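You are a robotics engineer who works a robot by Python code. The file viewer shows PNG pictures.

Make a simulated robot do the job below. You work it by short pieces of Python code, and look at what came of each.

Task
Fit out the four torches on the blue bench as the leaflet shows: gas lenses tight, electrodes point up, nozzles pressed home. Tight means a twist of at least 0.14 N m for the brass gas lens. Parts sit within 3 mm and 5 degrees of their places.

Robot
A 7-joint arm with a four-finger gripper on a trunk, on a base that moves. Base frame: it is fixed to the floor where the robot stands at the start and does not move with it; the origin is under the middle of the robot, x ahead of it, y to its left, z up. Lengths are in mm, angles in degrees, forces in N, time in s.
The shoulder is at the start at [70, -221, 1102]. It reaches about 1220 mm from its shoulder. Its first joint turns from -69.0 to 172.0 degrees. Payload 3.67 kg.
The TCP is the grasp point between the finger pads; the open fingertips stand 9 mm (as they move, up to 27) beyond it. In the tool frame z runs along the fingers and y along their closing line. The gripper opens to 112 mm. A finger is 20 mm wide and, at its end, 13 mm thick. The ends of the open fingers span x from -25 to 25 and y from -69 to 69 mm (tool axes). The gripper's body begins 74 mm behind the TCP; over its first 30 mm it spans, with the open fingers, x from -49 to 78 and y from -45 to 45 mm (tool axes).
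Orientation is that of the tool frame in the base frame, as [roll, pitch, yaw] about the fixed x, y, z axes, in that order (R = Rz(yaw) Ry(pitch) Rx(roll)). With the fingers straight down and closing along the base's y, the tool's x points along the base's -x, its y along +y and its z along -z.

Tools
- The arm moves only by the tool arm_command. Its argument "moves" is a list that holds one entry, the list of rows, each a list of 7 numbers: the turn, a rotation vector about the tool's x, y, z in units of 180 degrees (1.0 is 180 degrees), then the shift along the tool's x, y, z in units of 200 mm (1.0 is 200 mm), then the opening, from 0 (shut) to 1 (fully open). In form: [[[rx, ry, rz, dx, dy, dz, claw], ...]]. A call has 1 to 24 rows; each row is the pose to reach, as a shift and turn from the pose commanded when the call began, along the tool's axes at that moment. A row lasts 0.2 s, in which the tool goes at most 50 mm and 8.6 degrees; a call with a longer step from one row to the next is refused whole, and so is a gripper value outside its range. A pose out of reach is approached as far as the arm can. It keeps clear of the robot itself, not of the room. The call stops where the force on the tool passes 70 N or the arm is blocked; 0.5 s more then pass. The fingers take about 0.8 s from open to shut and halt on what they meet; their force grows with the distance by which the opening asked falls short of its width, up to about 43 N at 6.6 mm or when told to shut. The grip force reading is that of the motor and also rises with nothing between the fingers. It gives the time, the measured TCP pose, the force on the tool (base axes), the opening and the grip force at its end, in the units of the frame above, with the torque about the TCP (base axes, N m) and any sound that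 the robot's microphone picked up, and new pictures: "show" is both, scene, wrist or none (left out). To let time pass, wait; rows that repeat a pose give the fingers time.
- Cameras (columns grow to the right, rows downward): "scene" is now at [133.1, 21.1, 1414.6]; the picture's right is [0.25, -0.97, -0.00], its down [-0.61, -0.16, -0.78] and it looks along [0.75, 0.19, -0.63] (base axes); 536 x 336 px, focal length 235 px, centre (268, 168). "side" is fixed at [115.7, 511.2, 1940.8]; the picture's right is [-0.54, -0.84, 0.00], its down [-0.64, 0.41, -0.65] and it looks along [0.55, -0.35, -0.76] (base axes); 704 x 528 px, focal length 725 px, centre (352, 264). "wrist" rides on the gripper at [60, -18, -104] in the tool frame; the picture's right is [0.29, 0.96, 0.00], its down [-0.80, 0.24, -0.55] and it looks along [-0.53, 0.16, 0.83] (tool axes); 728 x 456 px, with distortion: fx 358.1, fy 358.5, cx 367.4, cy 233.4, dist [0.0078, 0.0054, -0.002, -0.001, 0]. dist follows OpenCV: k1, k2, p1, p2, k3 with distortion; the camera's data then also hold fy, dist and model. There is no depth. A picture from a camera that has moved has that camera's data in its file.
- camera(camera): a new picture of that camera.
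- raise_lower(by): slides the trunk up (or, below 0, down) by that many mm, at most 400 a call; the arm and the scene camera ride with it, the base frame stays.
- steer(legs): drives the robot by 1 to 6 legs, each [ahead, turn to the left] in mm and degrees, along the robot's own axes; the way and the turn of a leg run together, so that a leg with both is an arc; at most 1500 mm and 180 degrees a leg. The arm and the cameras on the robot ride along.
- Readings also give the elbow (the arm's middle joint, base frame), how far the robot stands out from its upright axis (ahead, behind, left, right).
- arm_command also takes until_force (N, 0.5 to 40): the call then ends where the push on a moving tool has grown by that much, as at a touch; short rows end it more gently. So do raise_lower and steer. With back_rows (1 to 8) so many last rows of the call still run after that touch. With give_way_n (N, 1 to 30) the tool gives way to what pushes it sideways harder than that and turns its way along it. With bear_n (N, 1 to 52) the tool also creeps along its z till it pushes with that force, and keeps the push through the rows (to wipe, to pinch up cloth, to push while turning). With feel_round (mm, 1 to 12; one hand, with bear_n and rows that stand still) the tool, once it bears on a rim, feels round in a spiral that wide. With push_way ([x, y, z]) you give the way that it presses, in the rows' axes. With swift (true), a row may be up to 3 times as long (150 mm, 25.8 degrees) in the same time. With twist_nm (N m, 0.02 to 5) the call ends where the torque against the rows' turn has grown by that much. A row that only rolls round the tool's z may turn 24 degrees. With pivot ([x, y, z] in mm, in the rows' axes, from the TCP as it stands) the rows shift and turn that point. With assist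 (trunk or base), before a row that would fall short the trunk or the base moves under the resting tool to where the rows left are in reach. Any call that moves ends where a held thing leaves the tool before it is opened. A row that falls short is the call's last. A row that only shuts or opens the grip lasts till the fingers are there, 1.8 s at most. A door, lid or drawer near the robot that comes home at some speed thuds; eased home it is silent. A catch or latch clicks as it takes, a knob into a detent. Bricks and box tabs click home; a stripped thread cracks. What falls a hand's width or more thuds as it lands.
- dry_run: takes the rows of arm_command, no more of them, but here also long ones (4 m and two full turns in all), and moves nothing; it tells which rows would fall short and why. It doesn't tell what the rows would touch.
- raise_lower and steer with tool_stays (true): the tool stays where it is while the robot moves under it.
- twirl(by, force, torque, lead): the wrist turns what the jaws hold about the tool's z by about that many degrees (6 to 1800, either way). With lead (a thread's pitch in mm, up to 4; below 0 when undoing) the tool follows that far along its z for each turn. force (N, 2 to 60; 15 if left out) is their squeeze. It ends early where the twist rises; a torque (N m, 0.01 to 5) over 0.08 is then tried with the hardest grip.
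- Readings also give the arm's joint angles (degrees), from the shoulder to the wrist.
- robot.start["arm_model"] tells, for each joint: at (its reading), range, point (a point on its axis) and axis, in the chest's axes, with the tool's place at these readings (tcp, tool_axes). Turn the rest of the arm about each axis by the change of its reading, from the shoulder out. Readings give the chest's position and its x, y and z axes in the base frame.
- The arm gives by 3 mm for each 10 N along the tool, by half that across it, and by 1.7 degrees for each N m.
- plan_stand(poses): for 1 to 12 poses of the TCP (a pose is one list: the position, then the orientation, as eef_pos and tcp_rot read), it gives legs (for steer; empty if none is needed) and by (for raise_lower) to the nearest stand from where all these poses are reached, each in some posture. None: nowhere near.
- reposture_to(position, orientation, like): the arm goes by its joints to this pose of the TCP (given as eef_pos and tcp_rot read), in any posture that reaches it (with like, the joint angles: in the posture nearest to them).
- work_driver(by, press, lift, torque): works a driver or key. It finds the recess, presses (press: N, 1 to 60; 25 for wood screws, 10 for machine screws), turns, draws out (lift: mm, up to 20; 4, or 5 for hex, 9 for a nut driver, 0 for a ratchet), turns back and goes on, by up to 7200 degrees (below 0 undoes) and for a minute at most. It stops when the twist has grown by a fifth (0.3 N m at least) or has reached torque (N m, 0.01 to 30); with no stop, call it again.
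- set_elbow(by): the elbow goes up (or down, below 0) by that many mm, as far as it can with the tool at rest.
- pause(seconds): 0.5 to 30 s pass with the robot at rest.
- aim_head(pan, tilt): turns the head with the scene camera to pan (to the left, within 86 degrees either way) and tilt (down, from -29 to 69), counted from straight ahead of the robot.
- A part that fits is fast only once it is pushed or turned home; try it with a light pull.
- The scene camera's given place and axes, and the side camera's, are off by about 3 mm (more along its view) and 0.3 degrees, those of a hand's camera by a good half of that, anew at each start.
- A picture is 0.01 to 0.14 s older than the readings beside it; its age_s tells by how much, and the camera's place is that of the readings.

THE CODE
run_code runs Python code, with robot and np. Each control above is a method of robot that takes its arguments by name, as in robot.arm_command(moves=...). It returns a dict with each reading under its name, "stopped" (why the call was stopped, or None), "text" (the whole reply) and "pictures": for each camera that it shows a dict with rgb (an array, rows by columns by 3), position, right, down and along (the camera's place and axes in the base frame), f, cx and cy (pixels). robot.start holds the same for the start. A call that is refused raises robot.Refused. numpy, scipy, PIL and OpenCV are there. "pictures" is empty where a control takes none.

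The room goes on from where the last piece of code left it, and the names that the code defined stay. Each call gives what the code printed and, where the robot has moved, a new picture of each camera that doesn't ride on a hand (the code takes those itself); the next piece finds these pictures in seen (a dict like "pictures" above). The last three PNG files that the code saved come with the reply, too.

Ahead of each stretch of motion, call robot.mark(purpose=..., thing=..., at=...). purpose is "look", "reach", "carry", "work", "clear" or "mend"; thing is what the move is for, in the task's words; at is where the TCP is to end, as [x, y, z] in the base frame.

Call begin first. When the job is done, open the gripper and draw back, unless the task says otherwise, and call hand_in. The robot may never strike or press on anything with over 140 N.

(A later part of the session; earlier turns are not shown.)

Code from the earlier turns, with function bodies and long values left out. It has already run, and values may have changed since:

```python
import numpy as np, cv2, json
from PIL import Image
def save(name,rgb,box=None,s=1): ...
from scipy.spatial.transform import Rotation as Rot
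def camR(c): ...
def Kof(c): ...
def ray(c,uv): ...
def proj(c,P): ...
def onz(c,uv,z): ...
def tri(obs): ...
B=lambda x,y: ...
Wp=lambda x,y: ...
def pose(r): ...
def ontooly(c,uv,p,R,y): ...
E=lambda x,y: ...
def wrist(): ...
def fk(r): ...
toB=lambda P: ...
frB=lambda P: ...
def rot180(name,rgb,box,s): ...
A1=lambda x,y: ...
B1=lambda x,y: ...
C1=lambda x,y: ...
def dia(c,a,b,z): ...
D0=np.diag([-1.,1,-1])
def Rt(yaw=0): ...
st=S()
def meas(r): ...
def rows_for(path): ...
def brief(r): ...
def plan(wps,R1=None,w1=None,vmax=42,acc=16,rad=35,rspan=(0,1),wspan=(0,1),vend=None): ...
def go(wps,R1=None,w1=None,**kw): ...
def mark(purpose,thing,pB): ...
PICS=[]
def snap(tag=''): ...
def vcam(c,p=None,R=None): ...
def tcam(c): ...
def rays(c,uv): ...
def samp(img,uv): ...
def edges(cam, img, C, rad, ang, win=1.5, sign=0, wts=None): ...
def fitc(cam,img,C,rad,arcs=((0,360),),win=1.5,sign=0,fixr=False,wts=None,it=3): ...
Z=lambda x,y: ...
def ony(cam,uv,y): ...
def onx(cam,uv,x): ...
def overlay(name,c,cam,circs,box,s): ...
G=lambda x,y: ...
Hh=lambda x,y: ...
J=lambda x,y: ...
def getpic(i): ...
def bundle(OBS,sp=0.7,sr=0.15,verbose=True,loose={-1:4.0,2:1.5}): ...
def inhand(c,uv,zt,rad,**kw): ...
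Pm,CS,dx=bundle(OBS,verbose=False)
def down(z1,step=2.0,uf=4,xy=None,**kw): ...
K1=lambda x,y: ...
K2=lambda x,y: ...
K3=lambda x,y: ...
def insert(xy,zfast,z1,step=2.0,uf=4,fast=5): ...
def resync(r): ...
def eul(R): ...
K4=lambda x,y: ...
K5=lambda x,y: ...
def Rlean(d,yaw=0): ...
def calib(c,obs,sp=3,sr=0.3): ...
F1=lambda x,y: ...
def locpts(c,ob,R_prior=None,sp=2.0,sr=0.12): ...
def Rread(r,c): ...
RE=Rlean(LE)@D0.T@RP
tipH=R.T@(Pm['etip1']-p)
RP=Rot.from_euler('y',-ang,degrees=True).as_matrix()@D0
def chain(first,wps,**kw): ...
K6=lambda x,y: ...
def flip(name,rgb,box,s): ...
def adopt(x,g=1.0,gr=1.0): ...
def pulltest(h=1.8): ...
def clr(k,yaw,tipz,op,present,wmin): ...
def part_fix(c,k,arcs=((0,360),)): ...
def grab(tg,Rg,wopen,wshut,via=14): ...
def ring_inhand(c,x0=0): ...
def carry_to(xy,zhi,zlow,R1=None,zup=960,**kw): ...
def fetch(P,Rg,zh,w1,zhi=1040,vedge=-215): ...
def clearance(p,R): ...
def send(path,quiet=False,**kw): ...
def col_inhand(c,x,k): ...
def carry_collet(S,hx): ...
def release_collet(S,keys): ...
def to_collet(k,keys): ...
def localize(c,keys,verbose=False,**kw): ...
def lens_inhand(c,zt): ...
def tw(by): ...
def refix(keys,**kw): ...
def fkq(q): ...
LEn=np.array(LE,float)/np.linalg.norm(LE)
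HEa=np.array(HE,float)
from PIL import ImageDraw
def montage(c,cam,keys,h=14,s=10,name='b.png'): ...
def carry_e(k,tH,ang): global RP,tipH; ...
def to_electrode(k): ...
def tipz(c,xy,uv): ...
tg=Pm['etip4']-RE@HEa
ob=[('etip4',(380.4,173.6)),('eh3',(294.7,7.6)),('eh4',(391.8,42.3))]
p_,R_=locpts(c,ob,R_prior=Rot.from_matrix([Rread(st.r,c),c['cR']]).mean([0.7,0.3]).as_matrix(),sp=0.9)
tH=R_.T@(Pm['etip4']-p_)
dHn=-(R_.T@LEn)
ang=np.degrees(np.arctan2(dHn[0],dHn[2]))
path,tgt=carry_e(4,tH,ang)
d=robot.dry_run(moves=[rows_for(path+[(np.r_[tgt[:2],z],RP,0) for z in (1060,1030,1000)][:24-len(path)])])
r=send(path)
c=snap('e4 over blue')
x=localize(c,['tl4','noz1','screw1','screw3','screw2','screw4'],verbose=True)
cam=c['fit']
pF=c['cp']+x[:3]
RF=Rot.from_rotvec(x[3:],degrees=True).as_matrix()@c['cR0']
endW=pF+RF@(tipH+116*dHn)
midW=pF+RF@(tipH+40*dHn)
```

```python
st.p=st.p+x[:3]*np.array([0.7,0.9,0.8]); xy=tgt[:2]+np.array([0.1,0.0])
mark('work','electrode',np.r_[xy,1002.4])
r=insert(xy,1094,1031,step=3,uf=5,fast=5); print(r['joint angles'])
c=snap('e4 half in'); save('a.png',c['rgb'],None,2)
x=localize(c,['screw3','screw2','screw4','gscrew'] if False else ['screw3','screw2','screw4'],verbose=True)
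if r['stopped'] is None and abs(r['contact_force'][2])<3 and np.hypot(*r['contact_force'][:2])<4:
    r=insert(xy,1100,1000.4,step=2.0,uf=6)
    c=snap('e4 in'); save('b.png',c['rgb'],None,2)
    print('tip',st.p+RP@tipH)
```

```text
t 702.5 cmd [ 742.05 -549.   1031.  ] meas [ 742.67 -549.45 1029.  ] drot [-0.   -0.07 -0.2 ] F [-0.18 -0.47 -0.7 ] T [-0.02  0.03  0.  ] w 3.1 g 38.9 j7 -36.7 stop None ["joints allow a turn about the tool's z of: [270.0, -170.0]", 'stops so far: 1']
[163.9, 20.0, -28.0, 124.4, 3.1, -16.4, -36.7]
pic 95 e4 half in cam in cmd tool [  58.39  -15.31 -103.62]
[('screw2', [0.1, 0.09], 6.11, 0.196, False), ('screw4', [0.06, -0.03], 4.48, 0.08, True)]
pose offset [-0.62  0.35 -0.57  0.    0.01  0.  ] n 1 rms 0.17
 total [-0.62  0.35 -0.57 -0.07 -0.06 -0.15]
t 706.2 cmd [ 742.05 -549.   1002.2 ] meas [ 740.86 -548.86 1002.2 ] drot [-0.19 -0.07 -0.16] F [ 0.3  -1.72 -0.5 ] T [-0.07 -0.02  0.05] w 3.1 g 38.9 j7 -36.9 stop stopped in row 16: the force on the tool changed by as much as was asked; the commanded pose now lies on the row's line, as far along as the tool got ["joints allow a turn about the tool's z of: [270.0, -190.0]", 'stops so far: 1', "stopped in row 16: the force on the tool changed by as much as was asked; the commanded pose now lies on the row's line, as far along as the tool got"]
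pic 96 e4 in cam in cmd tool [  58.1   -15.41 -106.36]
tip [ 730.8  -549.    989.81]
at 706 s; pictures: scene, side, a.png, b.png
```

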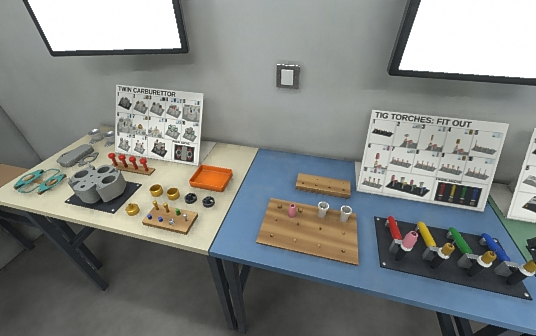

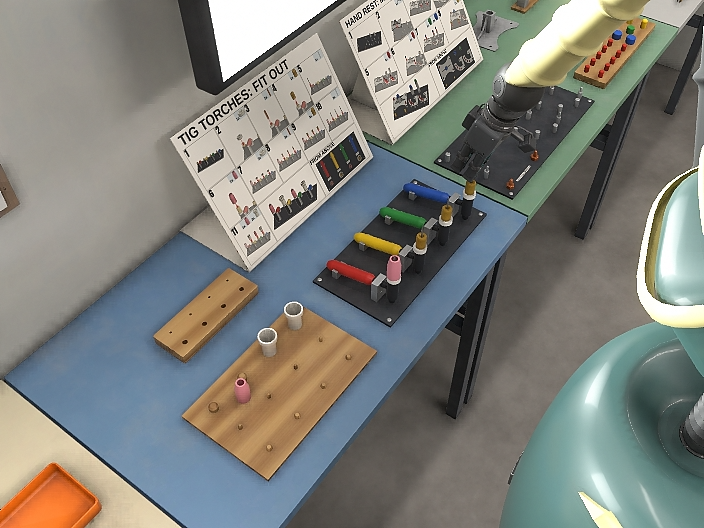

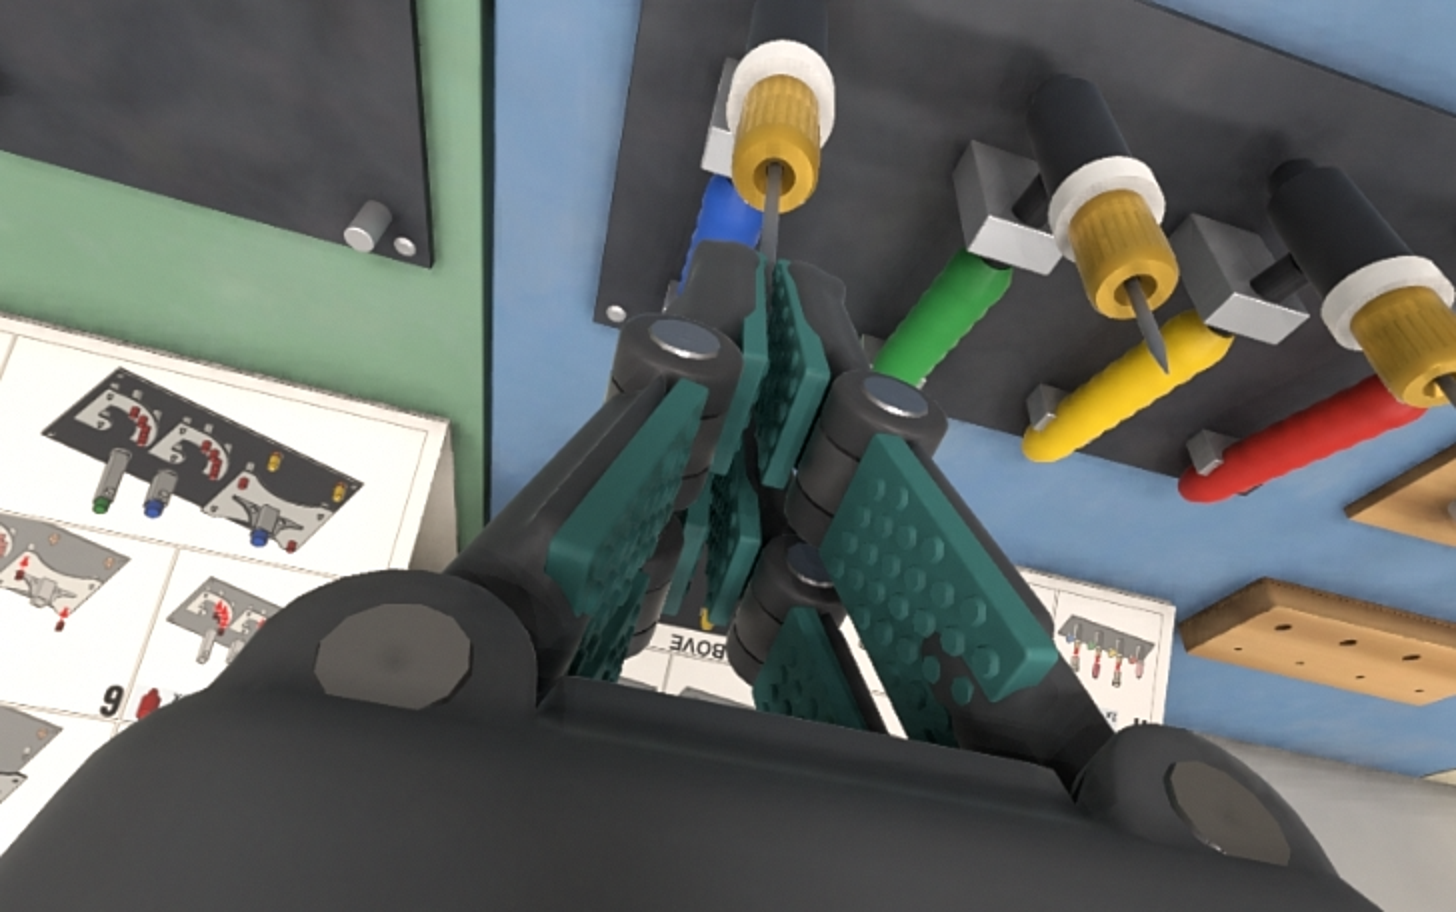

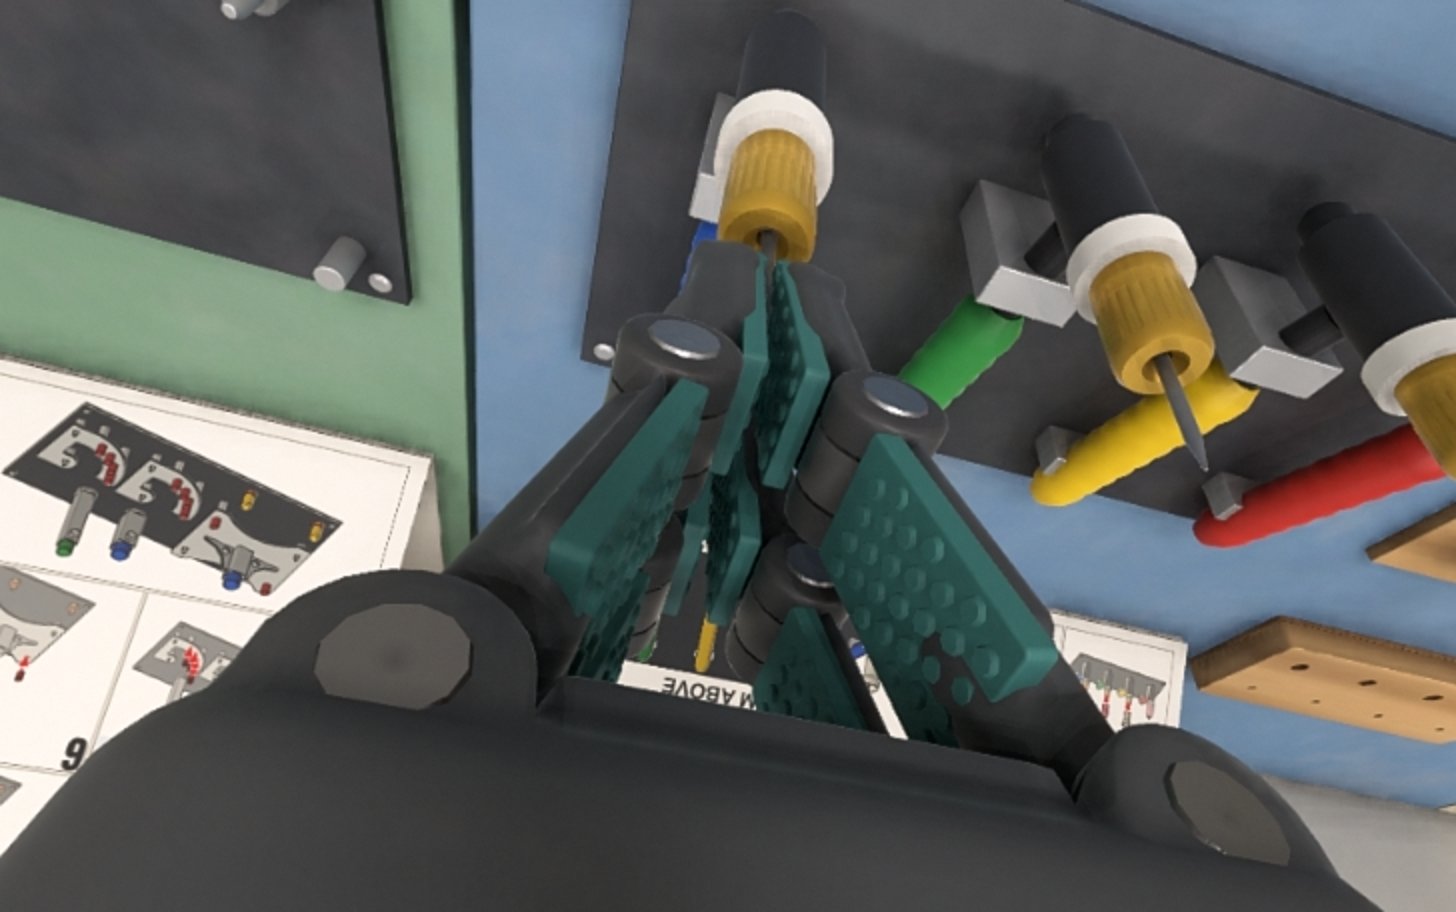

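```python
mark('clear','electrode',st.p+[0,0,45])
r=send([(st.p,st.R,22)])
c=snap('e4 released'); save('b.png',c['rgb'],(250,0,640,300),3)
st.p=st.p+[0,0,0.7]
W=Pm['white1']; tg=np.array([W[0]-0.4,W[1],913.5])
mark('reach','white nozzle',tg)
p=st.p.copy()
path=plan([[p[0],p[1],1058],[815,-260,1050],[W[0],W[1],1010],[tg[0],tg[1],946]],R1=Rt(0),w1=47,rad=28,acc=14,rspan=(0.15,0.75),wspan=(0.15,0.7))
print(len(path),[np.round(p_).tolist() for p_,R_,w_ in path])
r=send(path); print(r['joint angles'],r['elbow'])
c=snap('hover white1'); save('a.png',c['rgb'],None,2)
x=localize(c,['white1','white2','pink2','pegA1','pegA2','pegA3','pegA4','colh1','colh2','colh3','colh4','screw2'],verbose=True)
```

```text
t 707.0 cmd [ 742.05 -549.   1002.2 ] meas [ 740.71 -548.69 1002.5 ] drot [-0.1  -0.07 -0.13] F [-0.25 -0.65  0.  ] T [-0.02  0.01  0.02] w 22.1 g 0.0 j7 -36.9 stop None ['mean force: [0.15, 0.07, -0.13]', "joints allow a turn about the tool's z of: [270.0, -190.0]", 'stops so far: 1']
pic 97 e4 released cam in cmd tool [  58.15  -15.24 -106.69]
16 [[742.0, -549.0, 1016.0], [743.0, -547.0, 1043.0], [751.0, -514.0, 1057.0], [761.0, -475.0, 1056.0], [771.0, -436.0, 1055.0], [780.0, -397.0, 1054.0], [790.0, -358.0, 1053.0], [800.0, -319.0, 1052.0], [810.0, -280.0, 1050.0], [819.0, -241.0, 1044.0], [828.0, -204.0, 1032.0], [836.0, -166.0, 1021.0], [843.0, -136.0, 1002.0], [844.0, -132.0, 974.0], [844.0, -132.0, 955.0], [844.0, -132.0, 946.0]]
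t 711.1 cmd [ 843.98 -131.64  946.  ] meas [ 845.51 -132.21  948.8 ] drot [-0.  -0.3 -0.4] F [0.91 0.4  0.5 ] T [ 0.03  0.01 -0.02] w 46.6 g 0.0 j7 0.0 stop None ["joints allow a turn about the tool's z of: [10.0, -240.0]", 'stops so far: 1']
[144.2, -12.4, 4.9, 112.0, 13.7, -31.3, 0.0] [575.1, 76.0, 1560.4]
pic 98 hover white1 cam in cmd tool [  57.74  -15.66 -106.5 ]
[('white1', [0.07, -0.01], 14.2, 0.009, True), ('white2', [-0.05, 0.12], 14.13, 0.127, True), ('colh1', [-0.69, -0.35], 4.52, 0.148, False), ('colh2', [-0.43, -0.35], 4.45, 0.12, True), ('colh3', [-0.03, -0.54], 4.46, 0.214, False), ('colh4', [0.39, 0.92], 4.26, 0.3, False), ('screw2', [0.12, 0.01], 4.4, 0.07, True)]
pose offset [ 1.3   0.39  1.93  0.05 -0.16  0.01] n 4 rms 0.87
 total [ 1.3   0.39  1.93 -0.02 -0.4  -0.3 ]
at 711 s; pictures: scene, side, b.png, a.png
```

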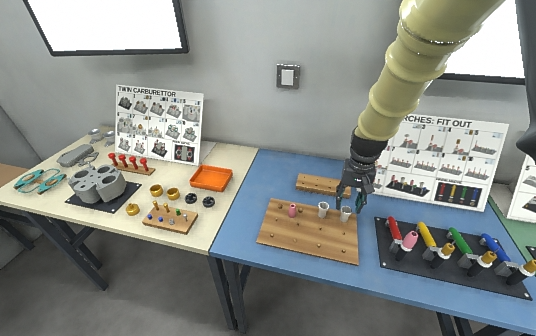

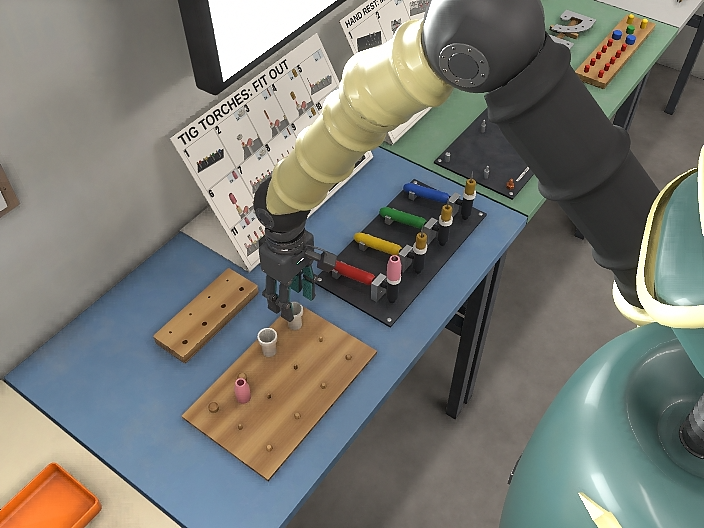

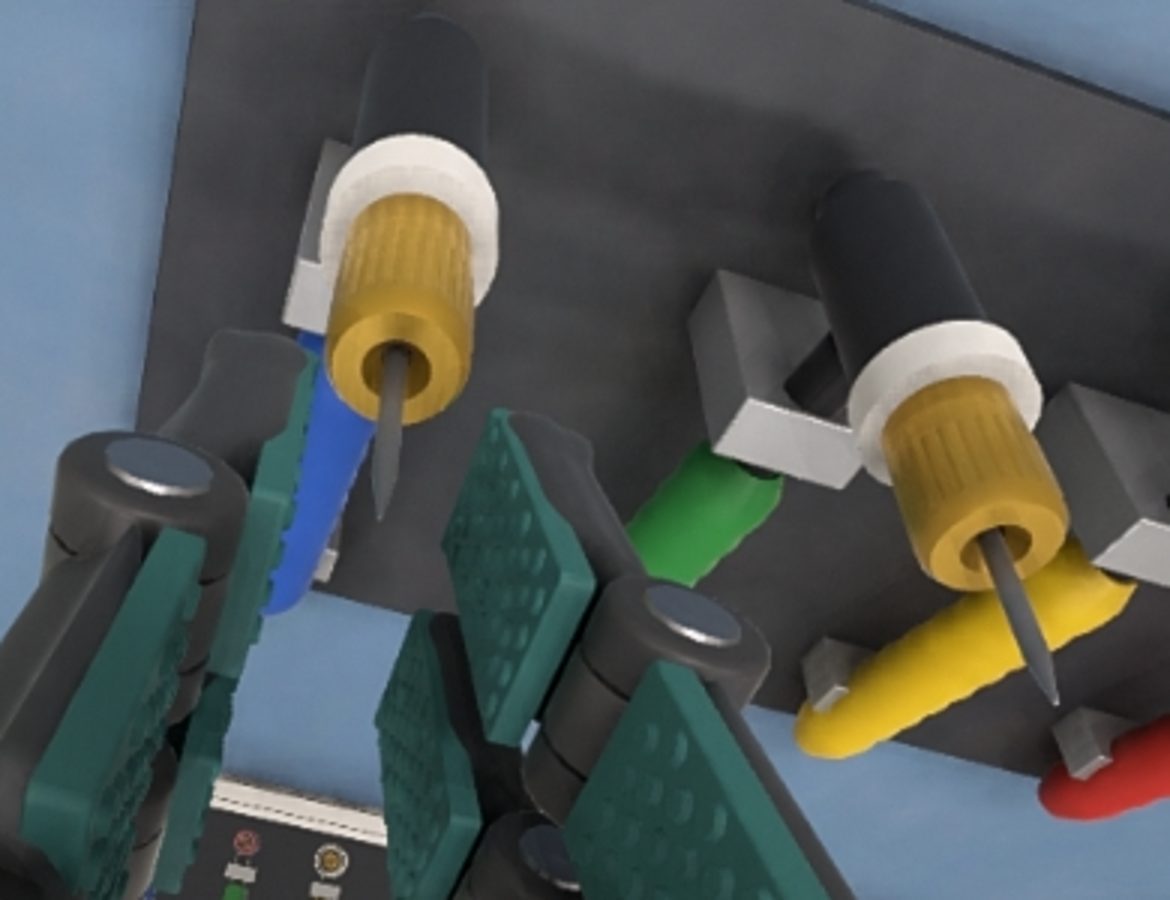

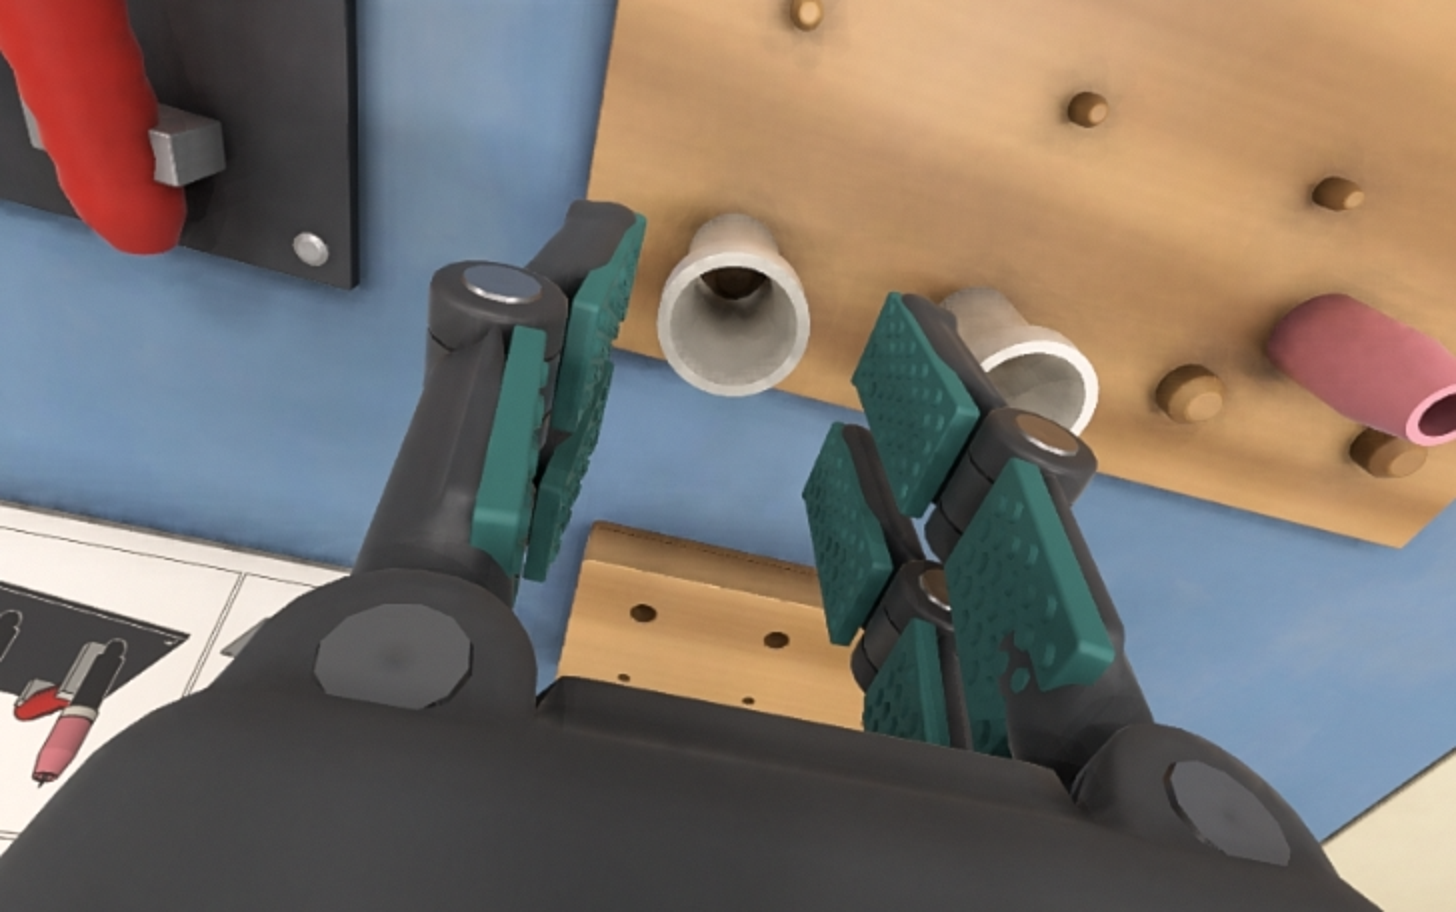

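```python
c84=PICS[84]; cam=c84['fit']
q=proj(cam,Pm['white1']); print(q)
box=(int(q[0])-45,int(q[1])-60,int(q[0])+35,int(q[1])+22); s=11
im=Image.fromarray(c84['rgb']).crop(box).resize(((box[2]-box[0])*s,(box[3]-box[1])*s),Image.BICUBIC); d=ImageDraw.Draw(im)
for z,rad,col in [(901.7,17,'red'),(891.7,17,'blue'),(881.7,12.5,'green'),(871.7,12.5,'cyan')]:
    pts=[proj(cam,np.r_[Pm['white1'][:2]+rad*np.array([np.cos(a),np.sin(a)]),z]) for a in np.linspace(0,2*np.pi,60)]
    for p_ in pts:
        X,Y=(p_[0]-box[0]+.5)*s,(p_[1]-box[1]+.5)*s; d.ellipse([X-1.5,Y-1.5,X+1.5,Y+1.5],fill=col)
im.save('b.png')
```

```text
[611.81 272.67]
at 711 s; pictures: b.png
```

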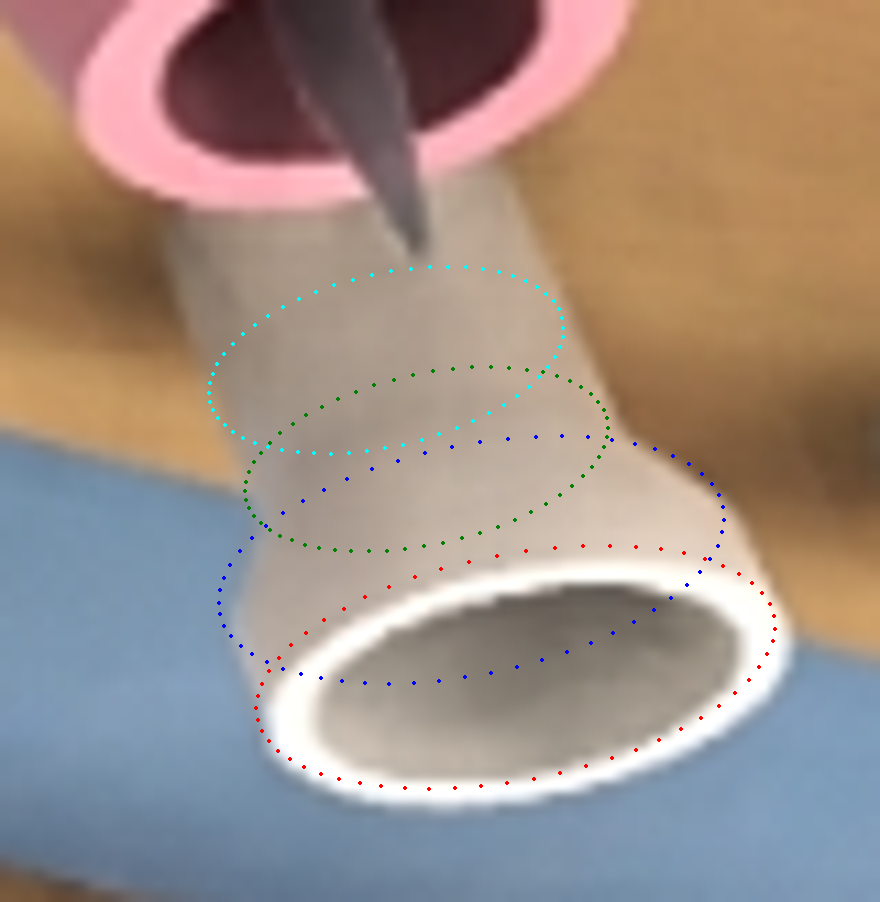

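```python
st.p=st.p+x[:3]*0.85
st.R=Rot.from_rotvec(x[3:]*0.7,degrees=True).as_matrix()@st.R
mark('reach','white nozzle',tg)
r=grab(tg,Rt(0),43,0)
c=snap('white1 gripped'); save('a.png',c['rgb'],None,2)
x=localize(c,['white2','pink2','colh1','colh2','colh3','colh4','screw2'],verbose=True)
```

```text
t 712.8 cmd [ 843.98 -131.64  913.5 ] meas [ 844.63 -132.83  914.4 ] drot [-0.   0.3  0.1] F [-0.4   0.91  1.1 ] T [ 0.02 -0.01 -0.02] w 31.2 g 43.1 j7 -0.4 stop None ["joints allow a turn about the tool's z of: [10.0, -240.0]", 'stops so far: 1']
pic 99 white1 gripped cam in cmd tool [  59.54  -16.14 -106.4 ]
[('white2', [0.01, 0.02], 14.2, 0.078, True), ('colh1', [-0.87, 1.09], 5.09, 0.31, False), ('colh2', [-1.12, 0.44], 4.65, 0.324, False), ('colh3', [0.41, 0.77], 4.85, 0.283, False), ('colh4', [0.34, 0.68], 3.71, 0.22, False), ('screw2', [-0.14, 0.04], 4.42, 0.006, True)]
pose offset [ 0.55 -0.21  0.96 -0.03 -0.02  0.06] n 2 rms 0.33
 total [ 0.55 -0.21  0.96 -0.11  0.17  0.16]
at 713 s; pictures: scene, side, a.png
```

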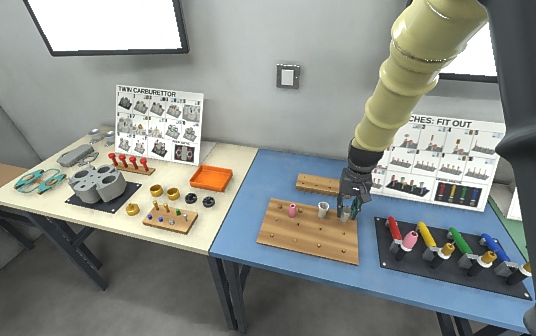

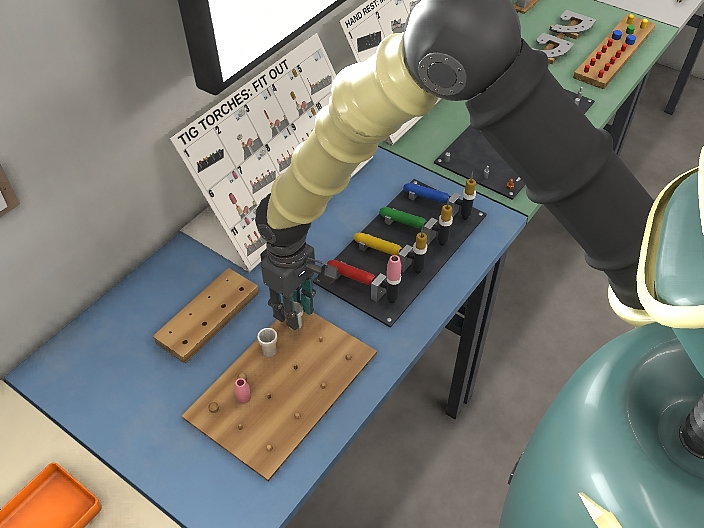

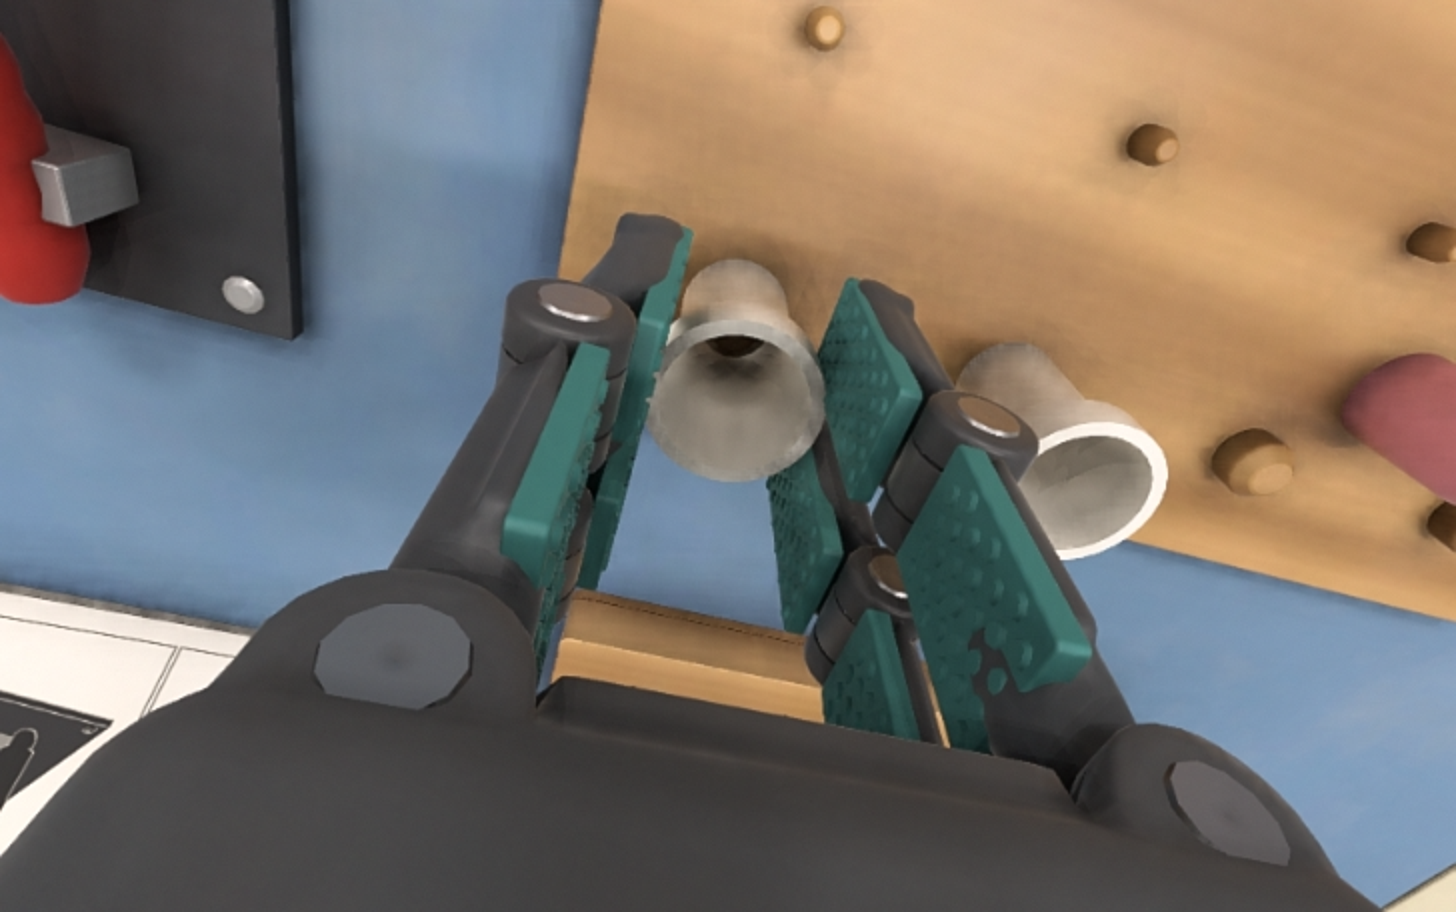

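```python
zt=c['cp'][2]+x[2]-901.7; print('top at tool z',zt)
xy=Pm['stub2'][:2]+np.array([-0.4,0]); home=935+47+zt
mark('carry','white nozzle',np.r_[xy,home])
p=st.p.copy()
path=plan([[p[0],p[1],975],[800,-225,1068],[xy[0]+6,xy[1]+10,1074],[xy[0],xy[1],1058]],R1=Rt(0),rad=26,acc=13)
print([np.round(p_).tolist() for p_,R_,w_ in path])
r=send(path); print(r['joint angles'])
c=snap('white1 over yellow'); save('a.png',c['rgb'],None,2)
x=localize(c,['noz1','screw1','screw2','screw3','screw4'],verbose=True)
```

```text
top at tool z 12.758597699528309
[[844.0, -132.0, 926.0], [844.0, -132.0, 951.0], [839.0, -143.0, 985.0], [826.0, -169.0, 1012.0], [814.0, -196.0, 1039.0], [800.0, -225.0, 1063.0], [783.0, -260.0, 1070.0], [766.0, -296.0, 1071.0], [751.0, -327.0, 1073.0], [739.0, -351.0, 1072.0], [732.0, -364.0, 1065.0], [730.0, -369.0, 1058.0]]
t 715.6 cmd [ 729.7  -368.76 1058.  ] meas [ 731.49 -371.14 1057.1 ] drot [-0.   0.4  0.1] F [ 0.43 -0.27 -0.6 ] T [-0.04  0.06  0.07] w 31.2 g 42.8 j7 -14.3 stop None ["joints allow a turn about the tool's z of: [80.0, -220.0]", 'stops so far: 1']
[161.6, 3.7, -12.9, 125.9, 1.0, -35.6, -14.3]
pic 100 white1 over yellow cam in cmd tool [  57.94  -16.44 -105.2 ]
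[('noz1', [-0.01, 0.01], 5.96, 0.016, True), ('screw1', [0.04, -0.17], 3.68, 0.166, True), ('screw2', [-0.37, -1.11], 4.32, 0.3, False), ('screw4', [-0.0, 0.04], 4.35, 0.079, True)]
pose offset [ 1.3  -0.25  1.49  0.01  0.   -0.01] n 3 rms 0.32
 total [ 1.3  -0.25  1.49 -0.07  0.23  0.07]
at 716 s; pictures: scene, side, a.png
```

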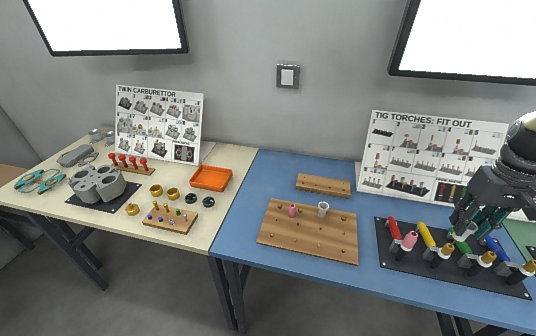

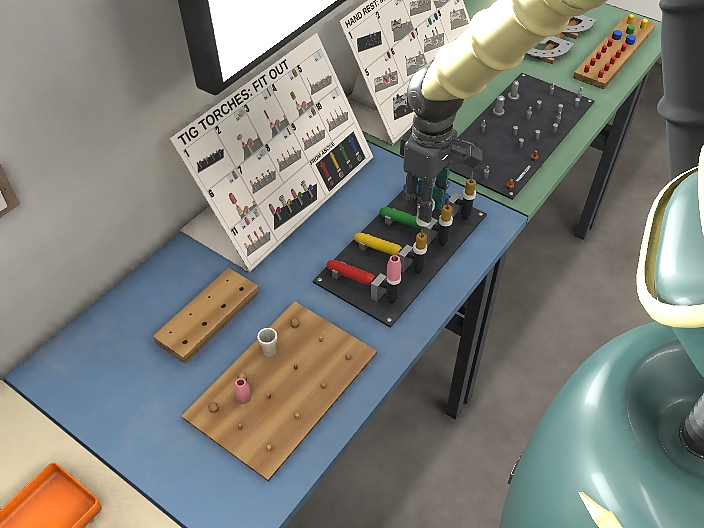

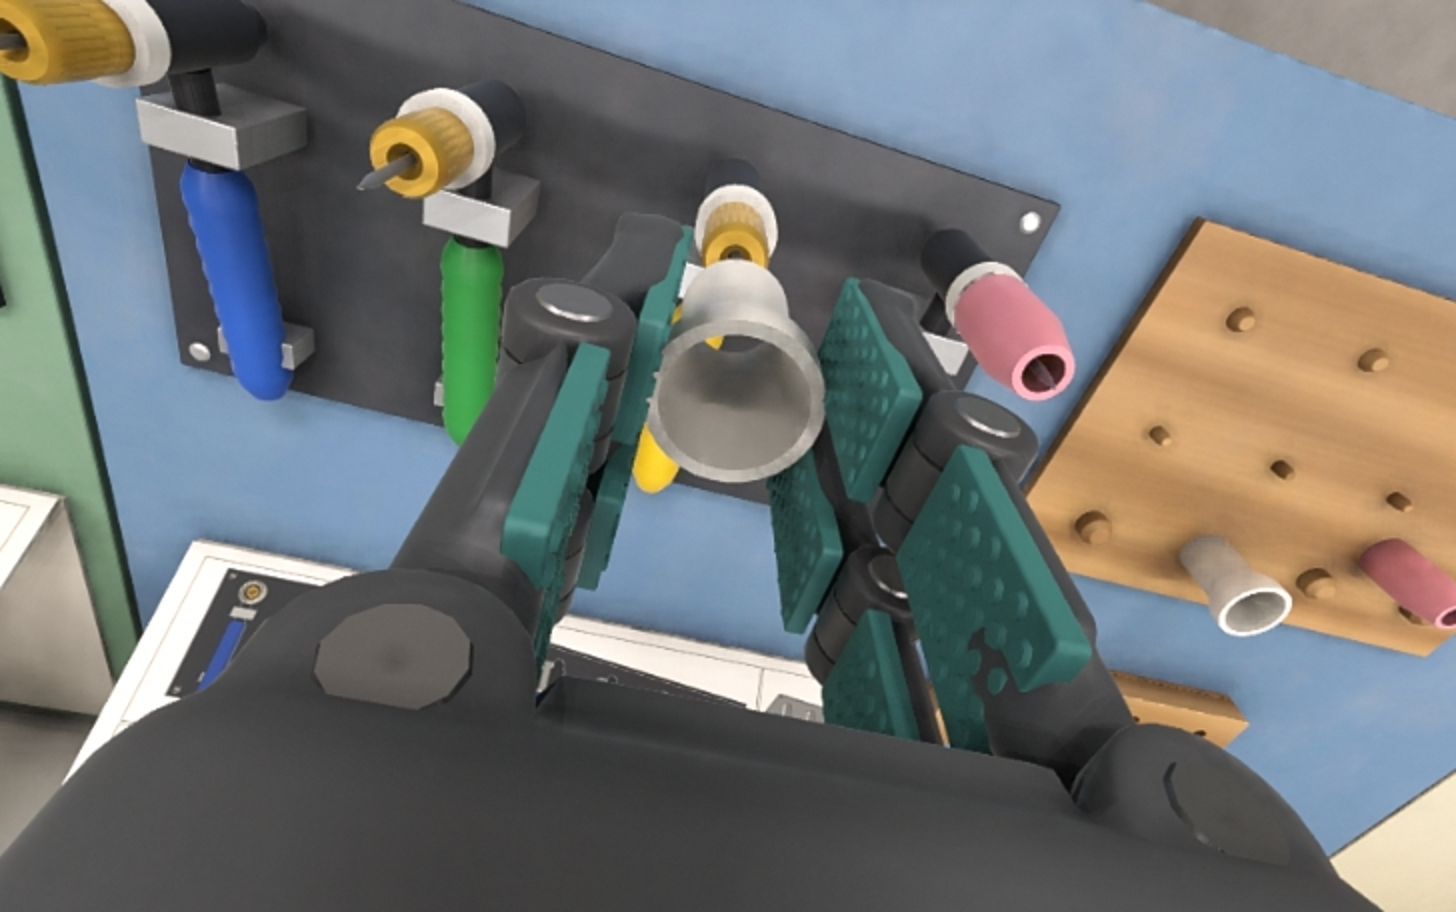

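```python
print('top',inhand(c,Wp(736,402),zt,14.15,sign=1,win=2.5,arcs=((-80,80),)))
print('top outer',inhand(c,Wp(736,402),zt,17.0,sign=-1,win=2.5,arcs=((-60,60),)))
cam=vcam(c,np.zeros(3),D0)
box=(320,100,420,250); s=8
im=Image.fromarray(c['rgb']).crop(box).resize(((box[2]-box[0])*s,(box[3]-box[1])*s),Image.BICUBIC); d=ImageDraw.Draw(im)
def circ(cam,C,rad,col):
    for a in np.linspace(0,2*np.pi,72):
        p_=proj(cam,np.array(C)+rad*np.array([np.cos(a),np.sin(a),0]))
        X,Y=(p_[0]-box[0]+.5)*s,(p_[1]-box[1]+.5)*s; d.ellipse([X-1.3,Y-1.3,X+1.3,Y+1.3],fill=col)
circ(cam,[0.4,0,-zt],17,'red'); circ(cam,[0.4,0,-zt],14.15,'red'); circ(cam,[0.4,0,-zt-47],12.5,'blue')
circ(c['fit'],Pm['tl2'],4.53,'green'); circ(c['fit'],Pm['tl2'],9,'green')
im.save('b.png')
```

```text
top (array([-0.01,  0.07, 12.76]), 14.25, 0.007)
top outer (array([ 0.8 , -0.3 , 12.76]), 17.99, 0.092)
at 716 s; pictures: b.png
```

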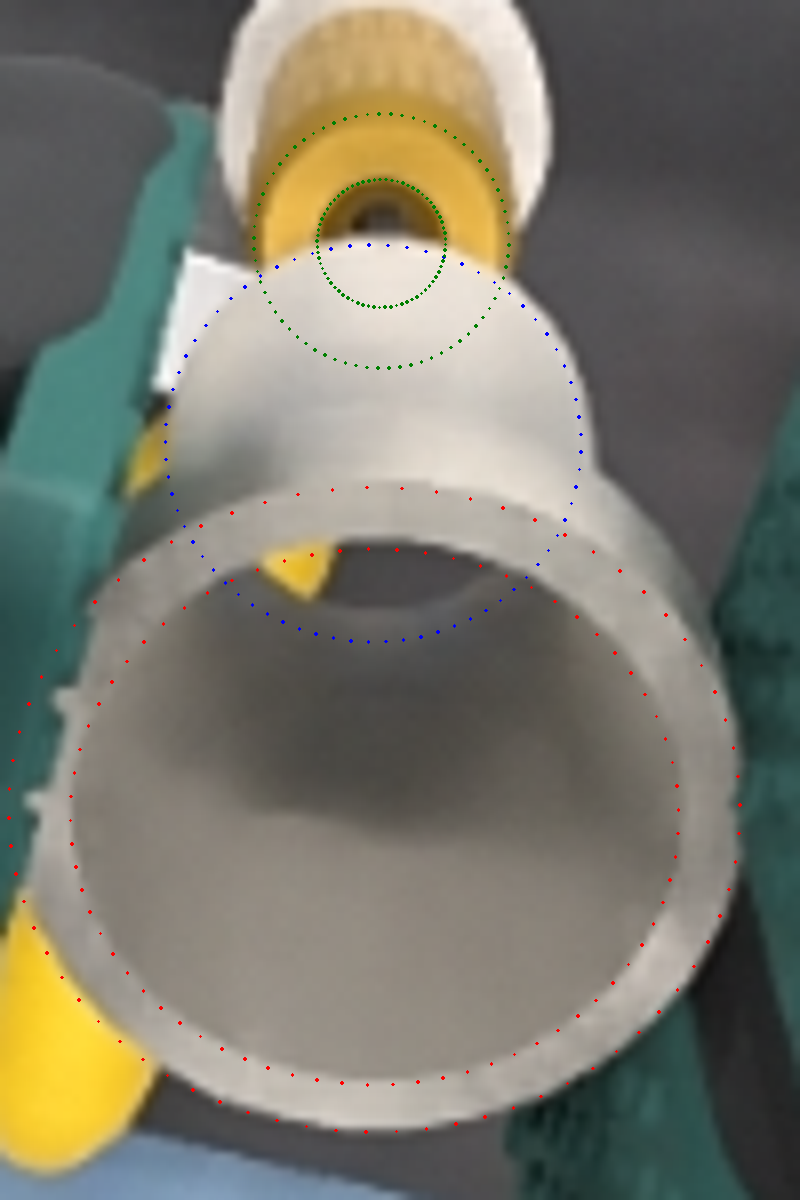

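```python
st.p=st.p+x[:3]*0.9
xy=Pm['stub2'][:2]+np.array([0.0,-0.1])
mark('carry','white nozzle',np.r_[xy,home])
r=insert(xy,1027,home+6,step=2.5,uf=5,fast=5)
c=snap('white1 on lens'); save('a.png',c['rgb'],None,2)
x=localize(c,['noz1','screw1','screw2','screw3','screw4'],verbose=True); print(c['cp']+x[:3])
print('top',inhand(c,Wp(736,402),zt,14.15,sign=1,win=2.5,arcs=((-80,80),)))
```

```text
t 719.5 cmd [ 730.1  -368.86 1000.76] meas [ 730.13 -369.11 1001.  ] drot [-0.2  0.1  0.1] F [ 1.69 -1.73 -0.4 ] T [-0.07 -0.05  0.03] w 31.2 g 42.8 j7 -14.2 stop None ["joints allow a turn about the tool's z of: [90.0, -220.0]", 'stops so far: 1']
pic 101 white1 on lens cam in cmd tool [  58.82  -16.47 -104.84]
[('noz1', [-0.04, 0.01], 6.02, 0.003, True), ('screw1', [0.46, -0.15], 4.2, 0.065, True), ('screw2', [-1.3, -0.15], 3.67, 0.229, False), ('screw4', [0.06, -0.05], 4.45, 0.08, True)]
pose offset [ 0.32 -0.07  1.06  0.06  0.14  0.01] n 3 rms 0.67
 total [ 0.32 -0.07  1.06 -0.13  0.23  0.1 ]
[ 730.42 -368.93 1001.82]
top (array([-0.1 ,  0.05, 12.76]), 14.22, 0.07)
at 720 s; pictures: scene, side, a.png
```

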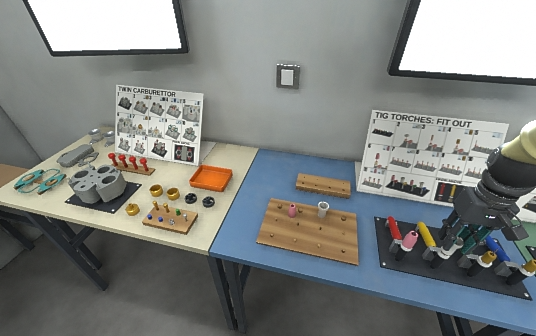

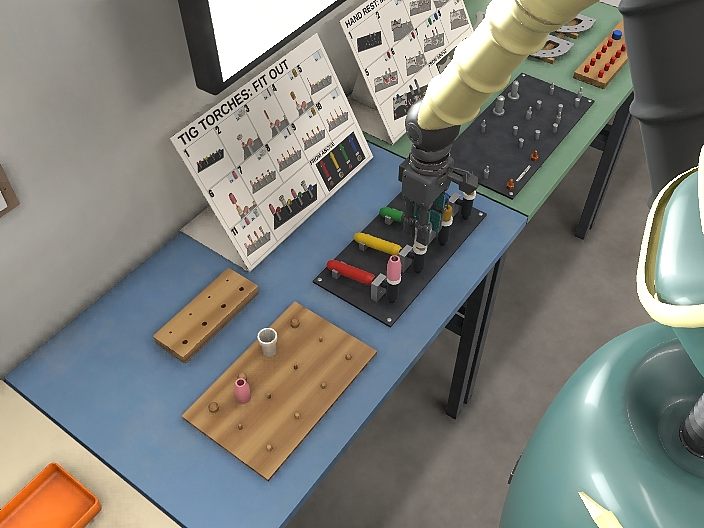

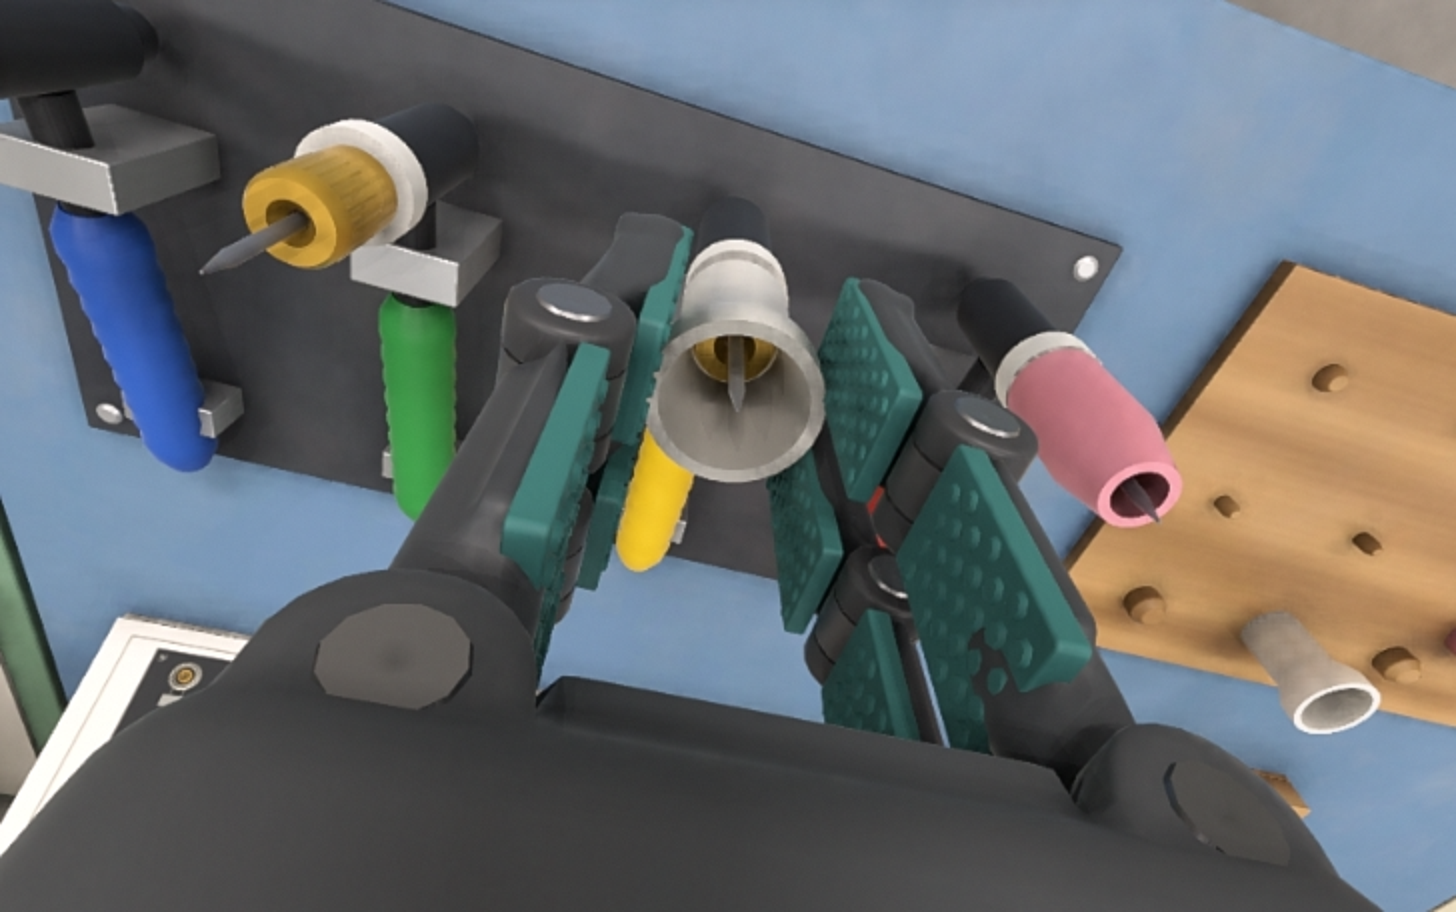

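```python
st.p[2]+=0.8
mark('work','white nozzle',np.r_[xy,home])
r=insert(xy,1100,home-12,step=1.5,uf=25); print(r['text'])
c=snap('white1 pressed'); save('a.png',c['rgb'],None,2)
x=localize(c,['noz1','screw1','screw2','screw3','screw4'],verbose=True); print(c['cp']+x[:3])
print('top',inhand(c,Wp(736,402),zt,14.15,sign=1,win=2.5,arcs=((-80,80),)))
```

```text
t 722.6 cmd [ 730.1  -368.86  993.1 ] meas [ 730.66 -368.57  993.1 ] drot [0.1 0.2 0.1] F [-0.12 -0.6   1.5 ] T [ 0.03 -0.03 -0.01] w 31.2 g 43.0 j7 -14.2 stop stopped in row 13: the force on the tool changed by as much as was asked; the commanded pose now lies on the row's line, as far along as the tool got ["joints allow a turn about the tool's z of: [100.0, -220.0]", 'heard: snap', 'stops so far: 1', "stopped in row 13: the force on the tool changed by as much as was asked; the commanded pose now lies on the row's line, as far along as the tool got"]
clock: 722.6
eef_pos: [814.5, -79.4, 993.1]
tcp_rot: [179.9, -0.2, -158.7]
contact_force: [0.1, -0.6, 1.5]
wrist_torque: [0.04, -0.02, -0.01]
width: 31.2
grasp_force: 43.0
joint angles: [155.2, 5.2, -12.3, 127.3, 1.0, -27.6, -14.2]
elbow: [560.8, -108.1, 1622.4]
joints allow a turn about the tool's z of: [100.0, -220.0]
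trunk travel left (down, up): [-618.0, 222.0]
robot x, y, heading: [166.3, 29.9, 21.1]
stands out: [629.0, 280.0, 300.0, 394.0]
chest position: [166.0, 30.3, 1169.7]
chest axes: [[0.9321, 0.3622, 0.0], [-0.3622, 0.9321, 0.0002], [0.0001, -0.0002, 1.0]]
head pan, tilt: [14.4, 39.1]
heard: snap
stops so far: 1
stopped in row 13: the force on the tool changed by as much as was asked; the commanded pose now lies on the row's line, as far along as the tool got
pic 102 white1 pressed cam in cmd tool [  58.82  -16.47 -105.3 ]
[('noz1', [-0.03, 0.01], 6.01, 0.005, True), ('screw1', [0.57, 0.01], 4.28, 0.087, True), ('screw2', [-2.43, -0.78], 3.79, 0.211, False), ('screw4', [-0.15, -0.01], 4.45, 0.08, True)]
pose offset [ 0.27 -0.26  1.26  0.02  0.06  0.08] n 3 rms 0.65
 total [ 0.27 -0.26  1.26 -0.03  0.25  0.12]
[ 730.37 -369.12  994.36]
top (array([-0.12,  0.04, 12.76]), 14.23, 0.056)
at 723 s; pictures: scene, side, a.png
```

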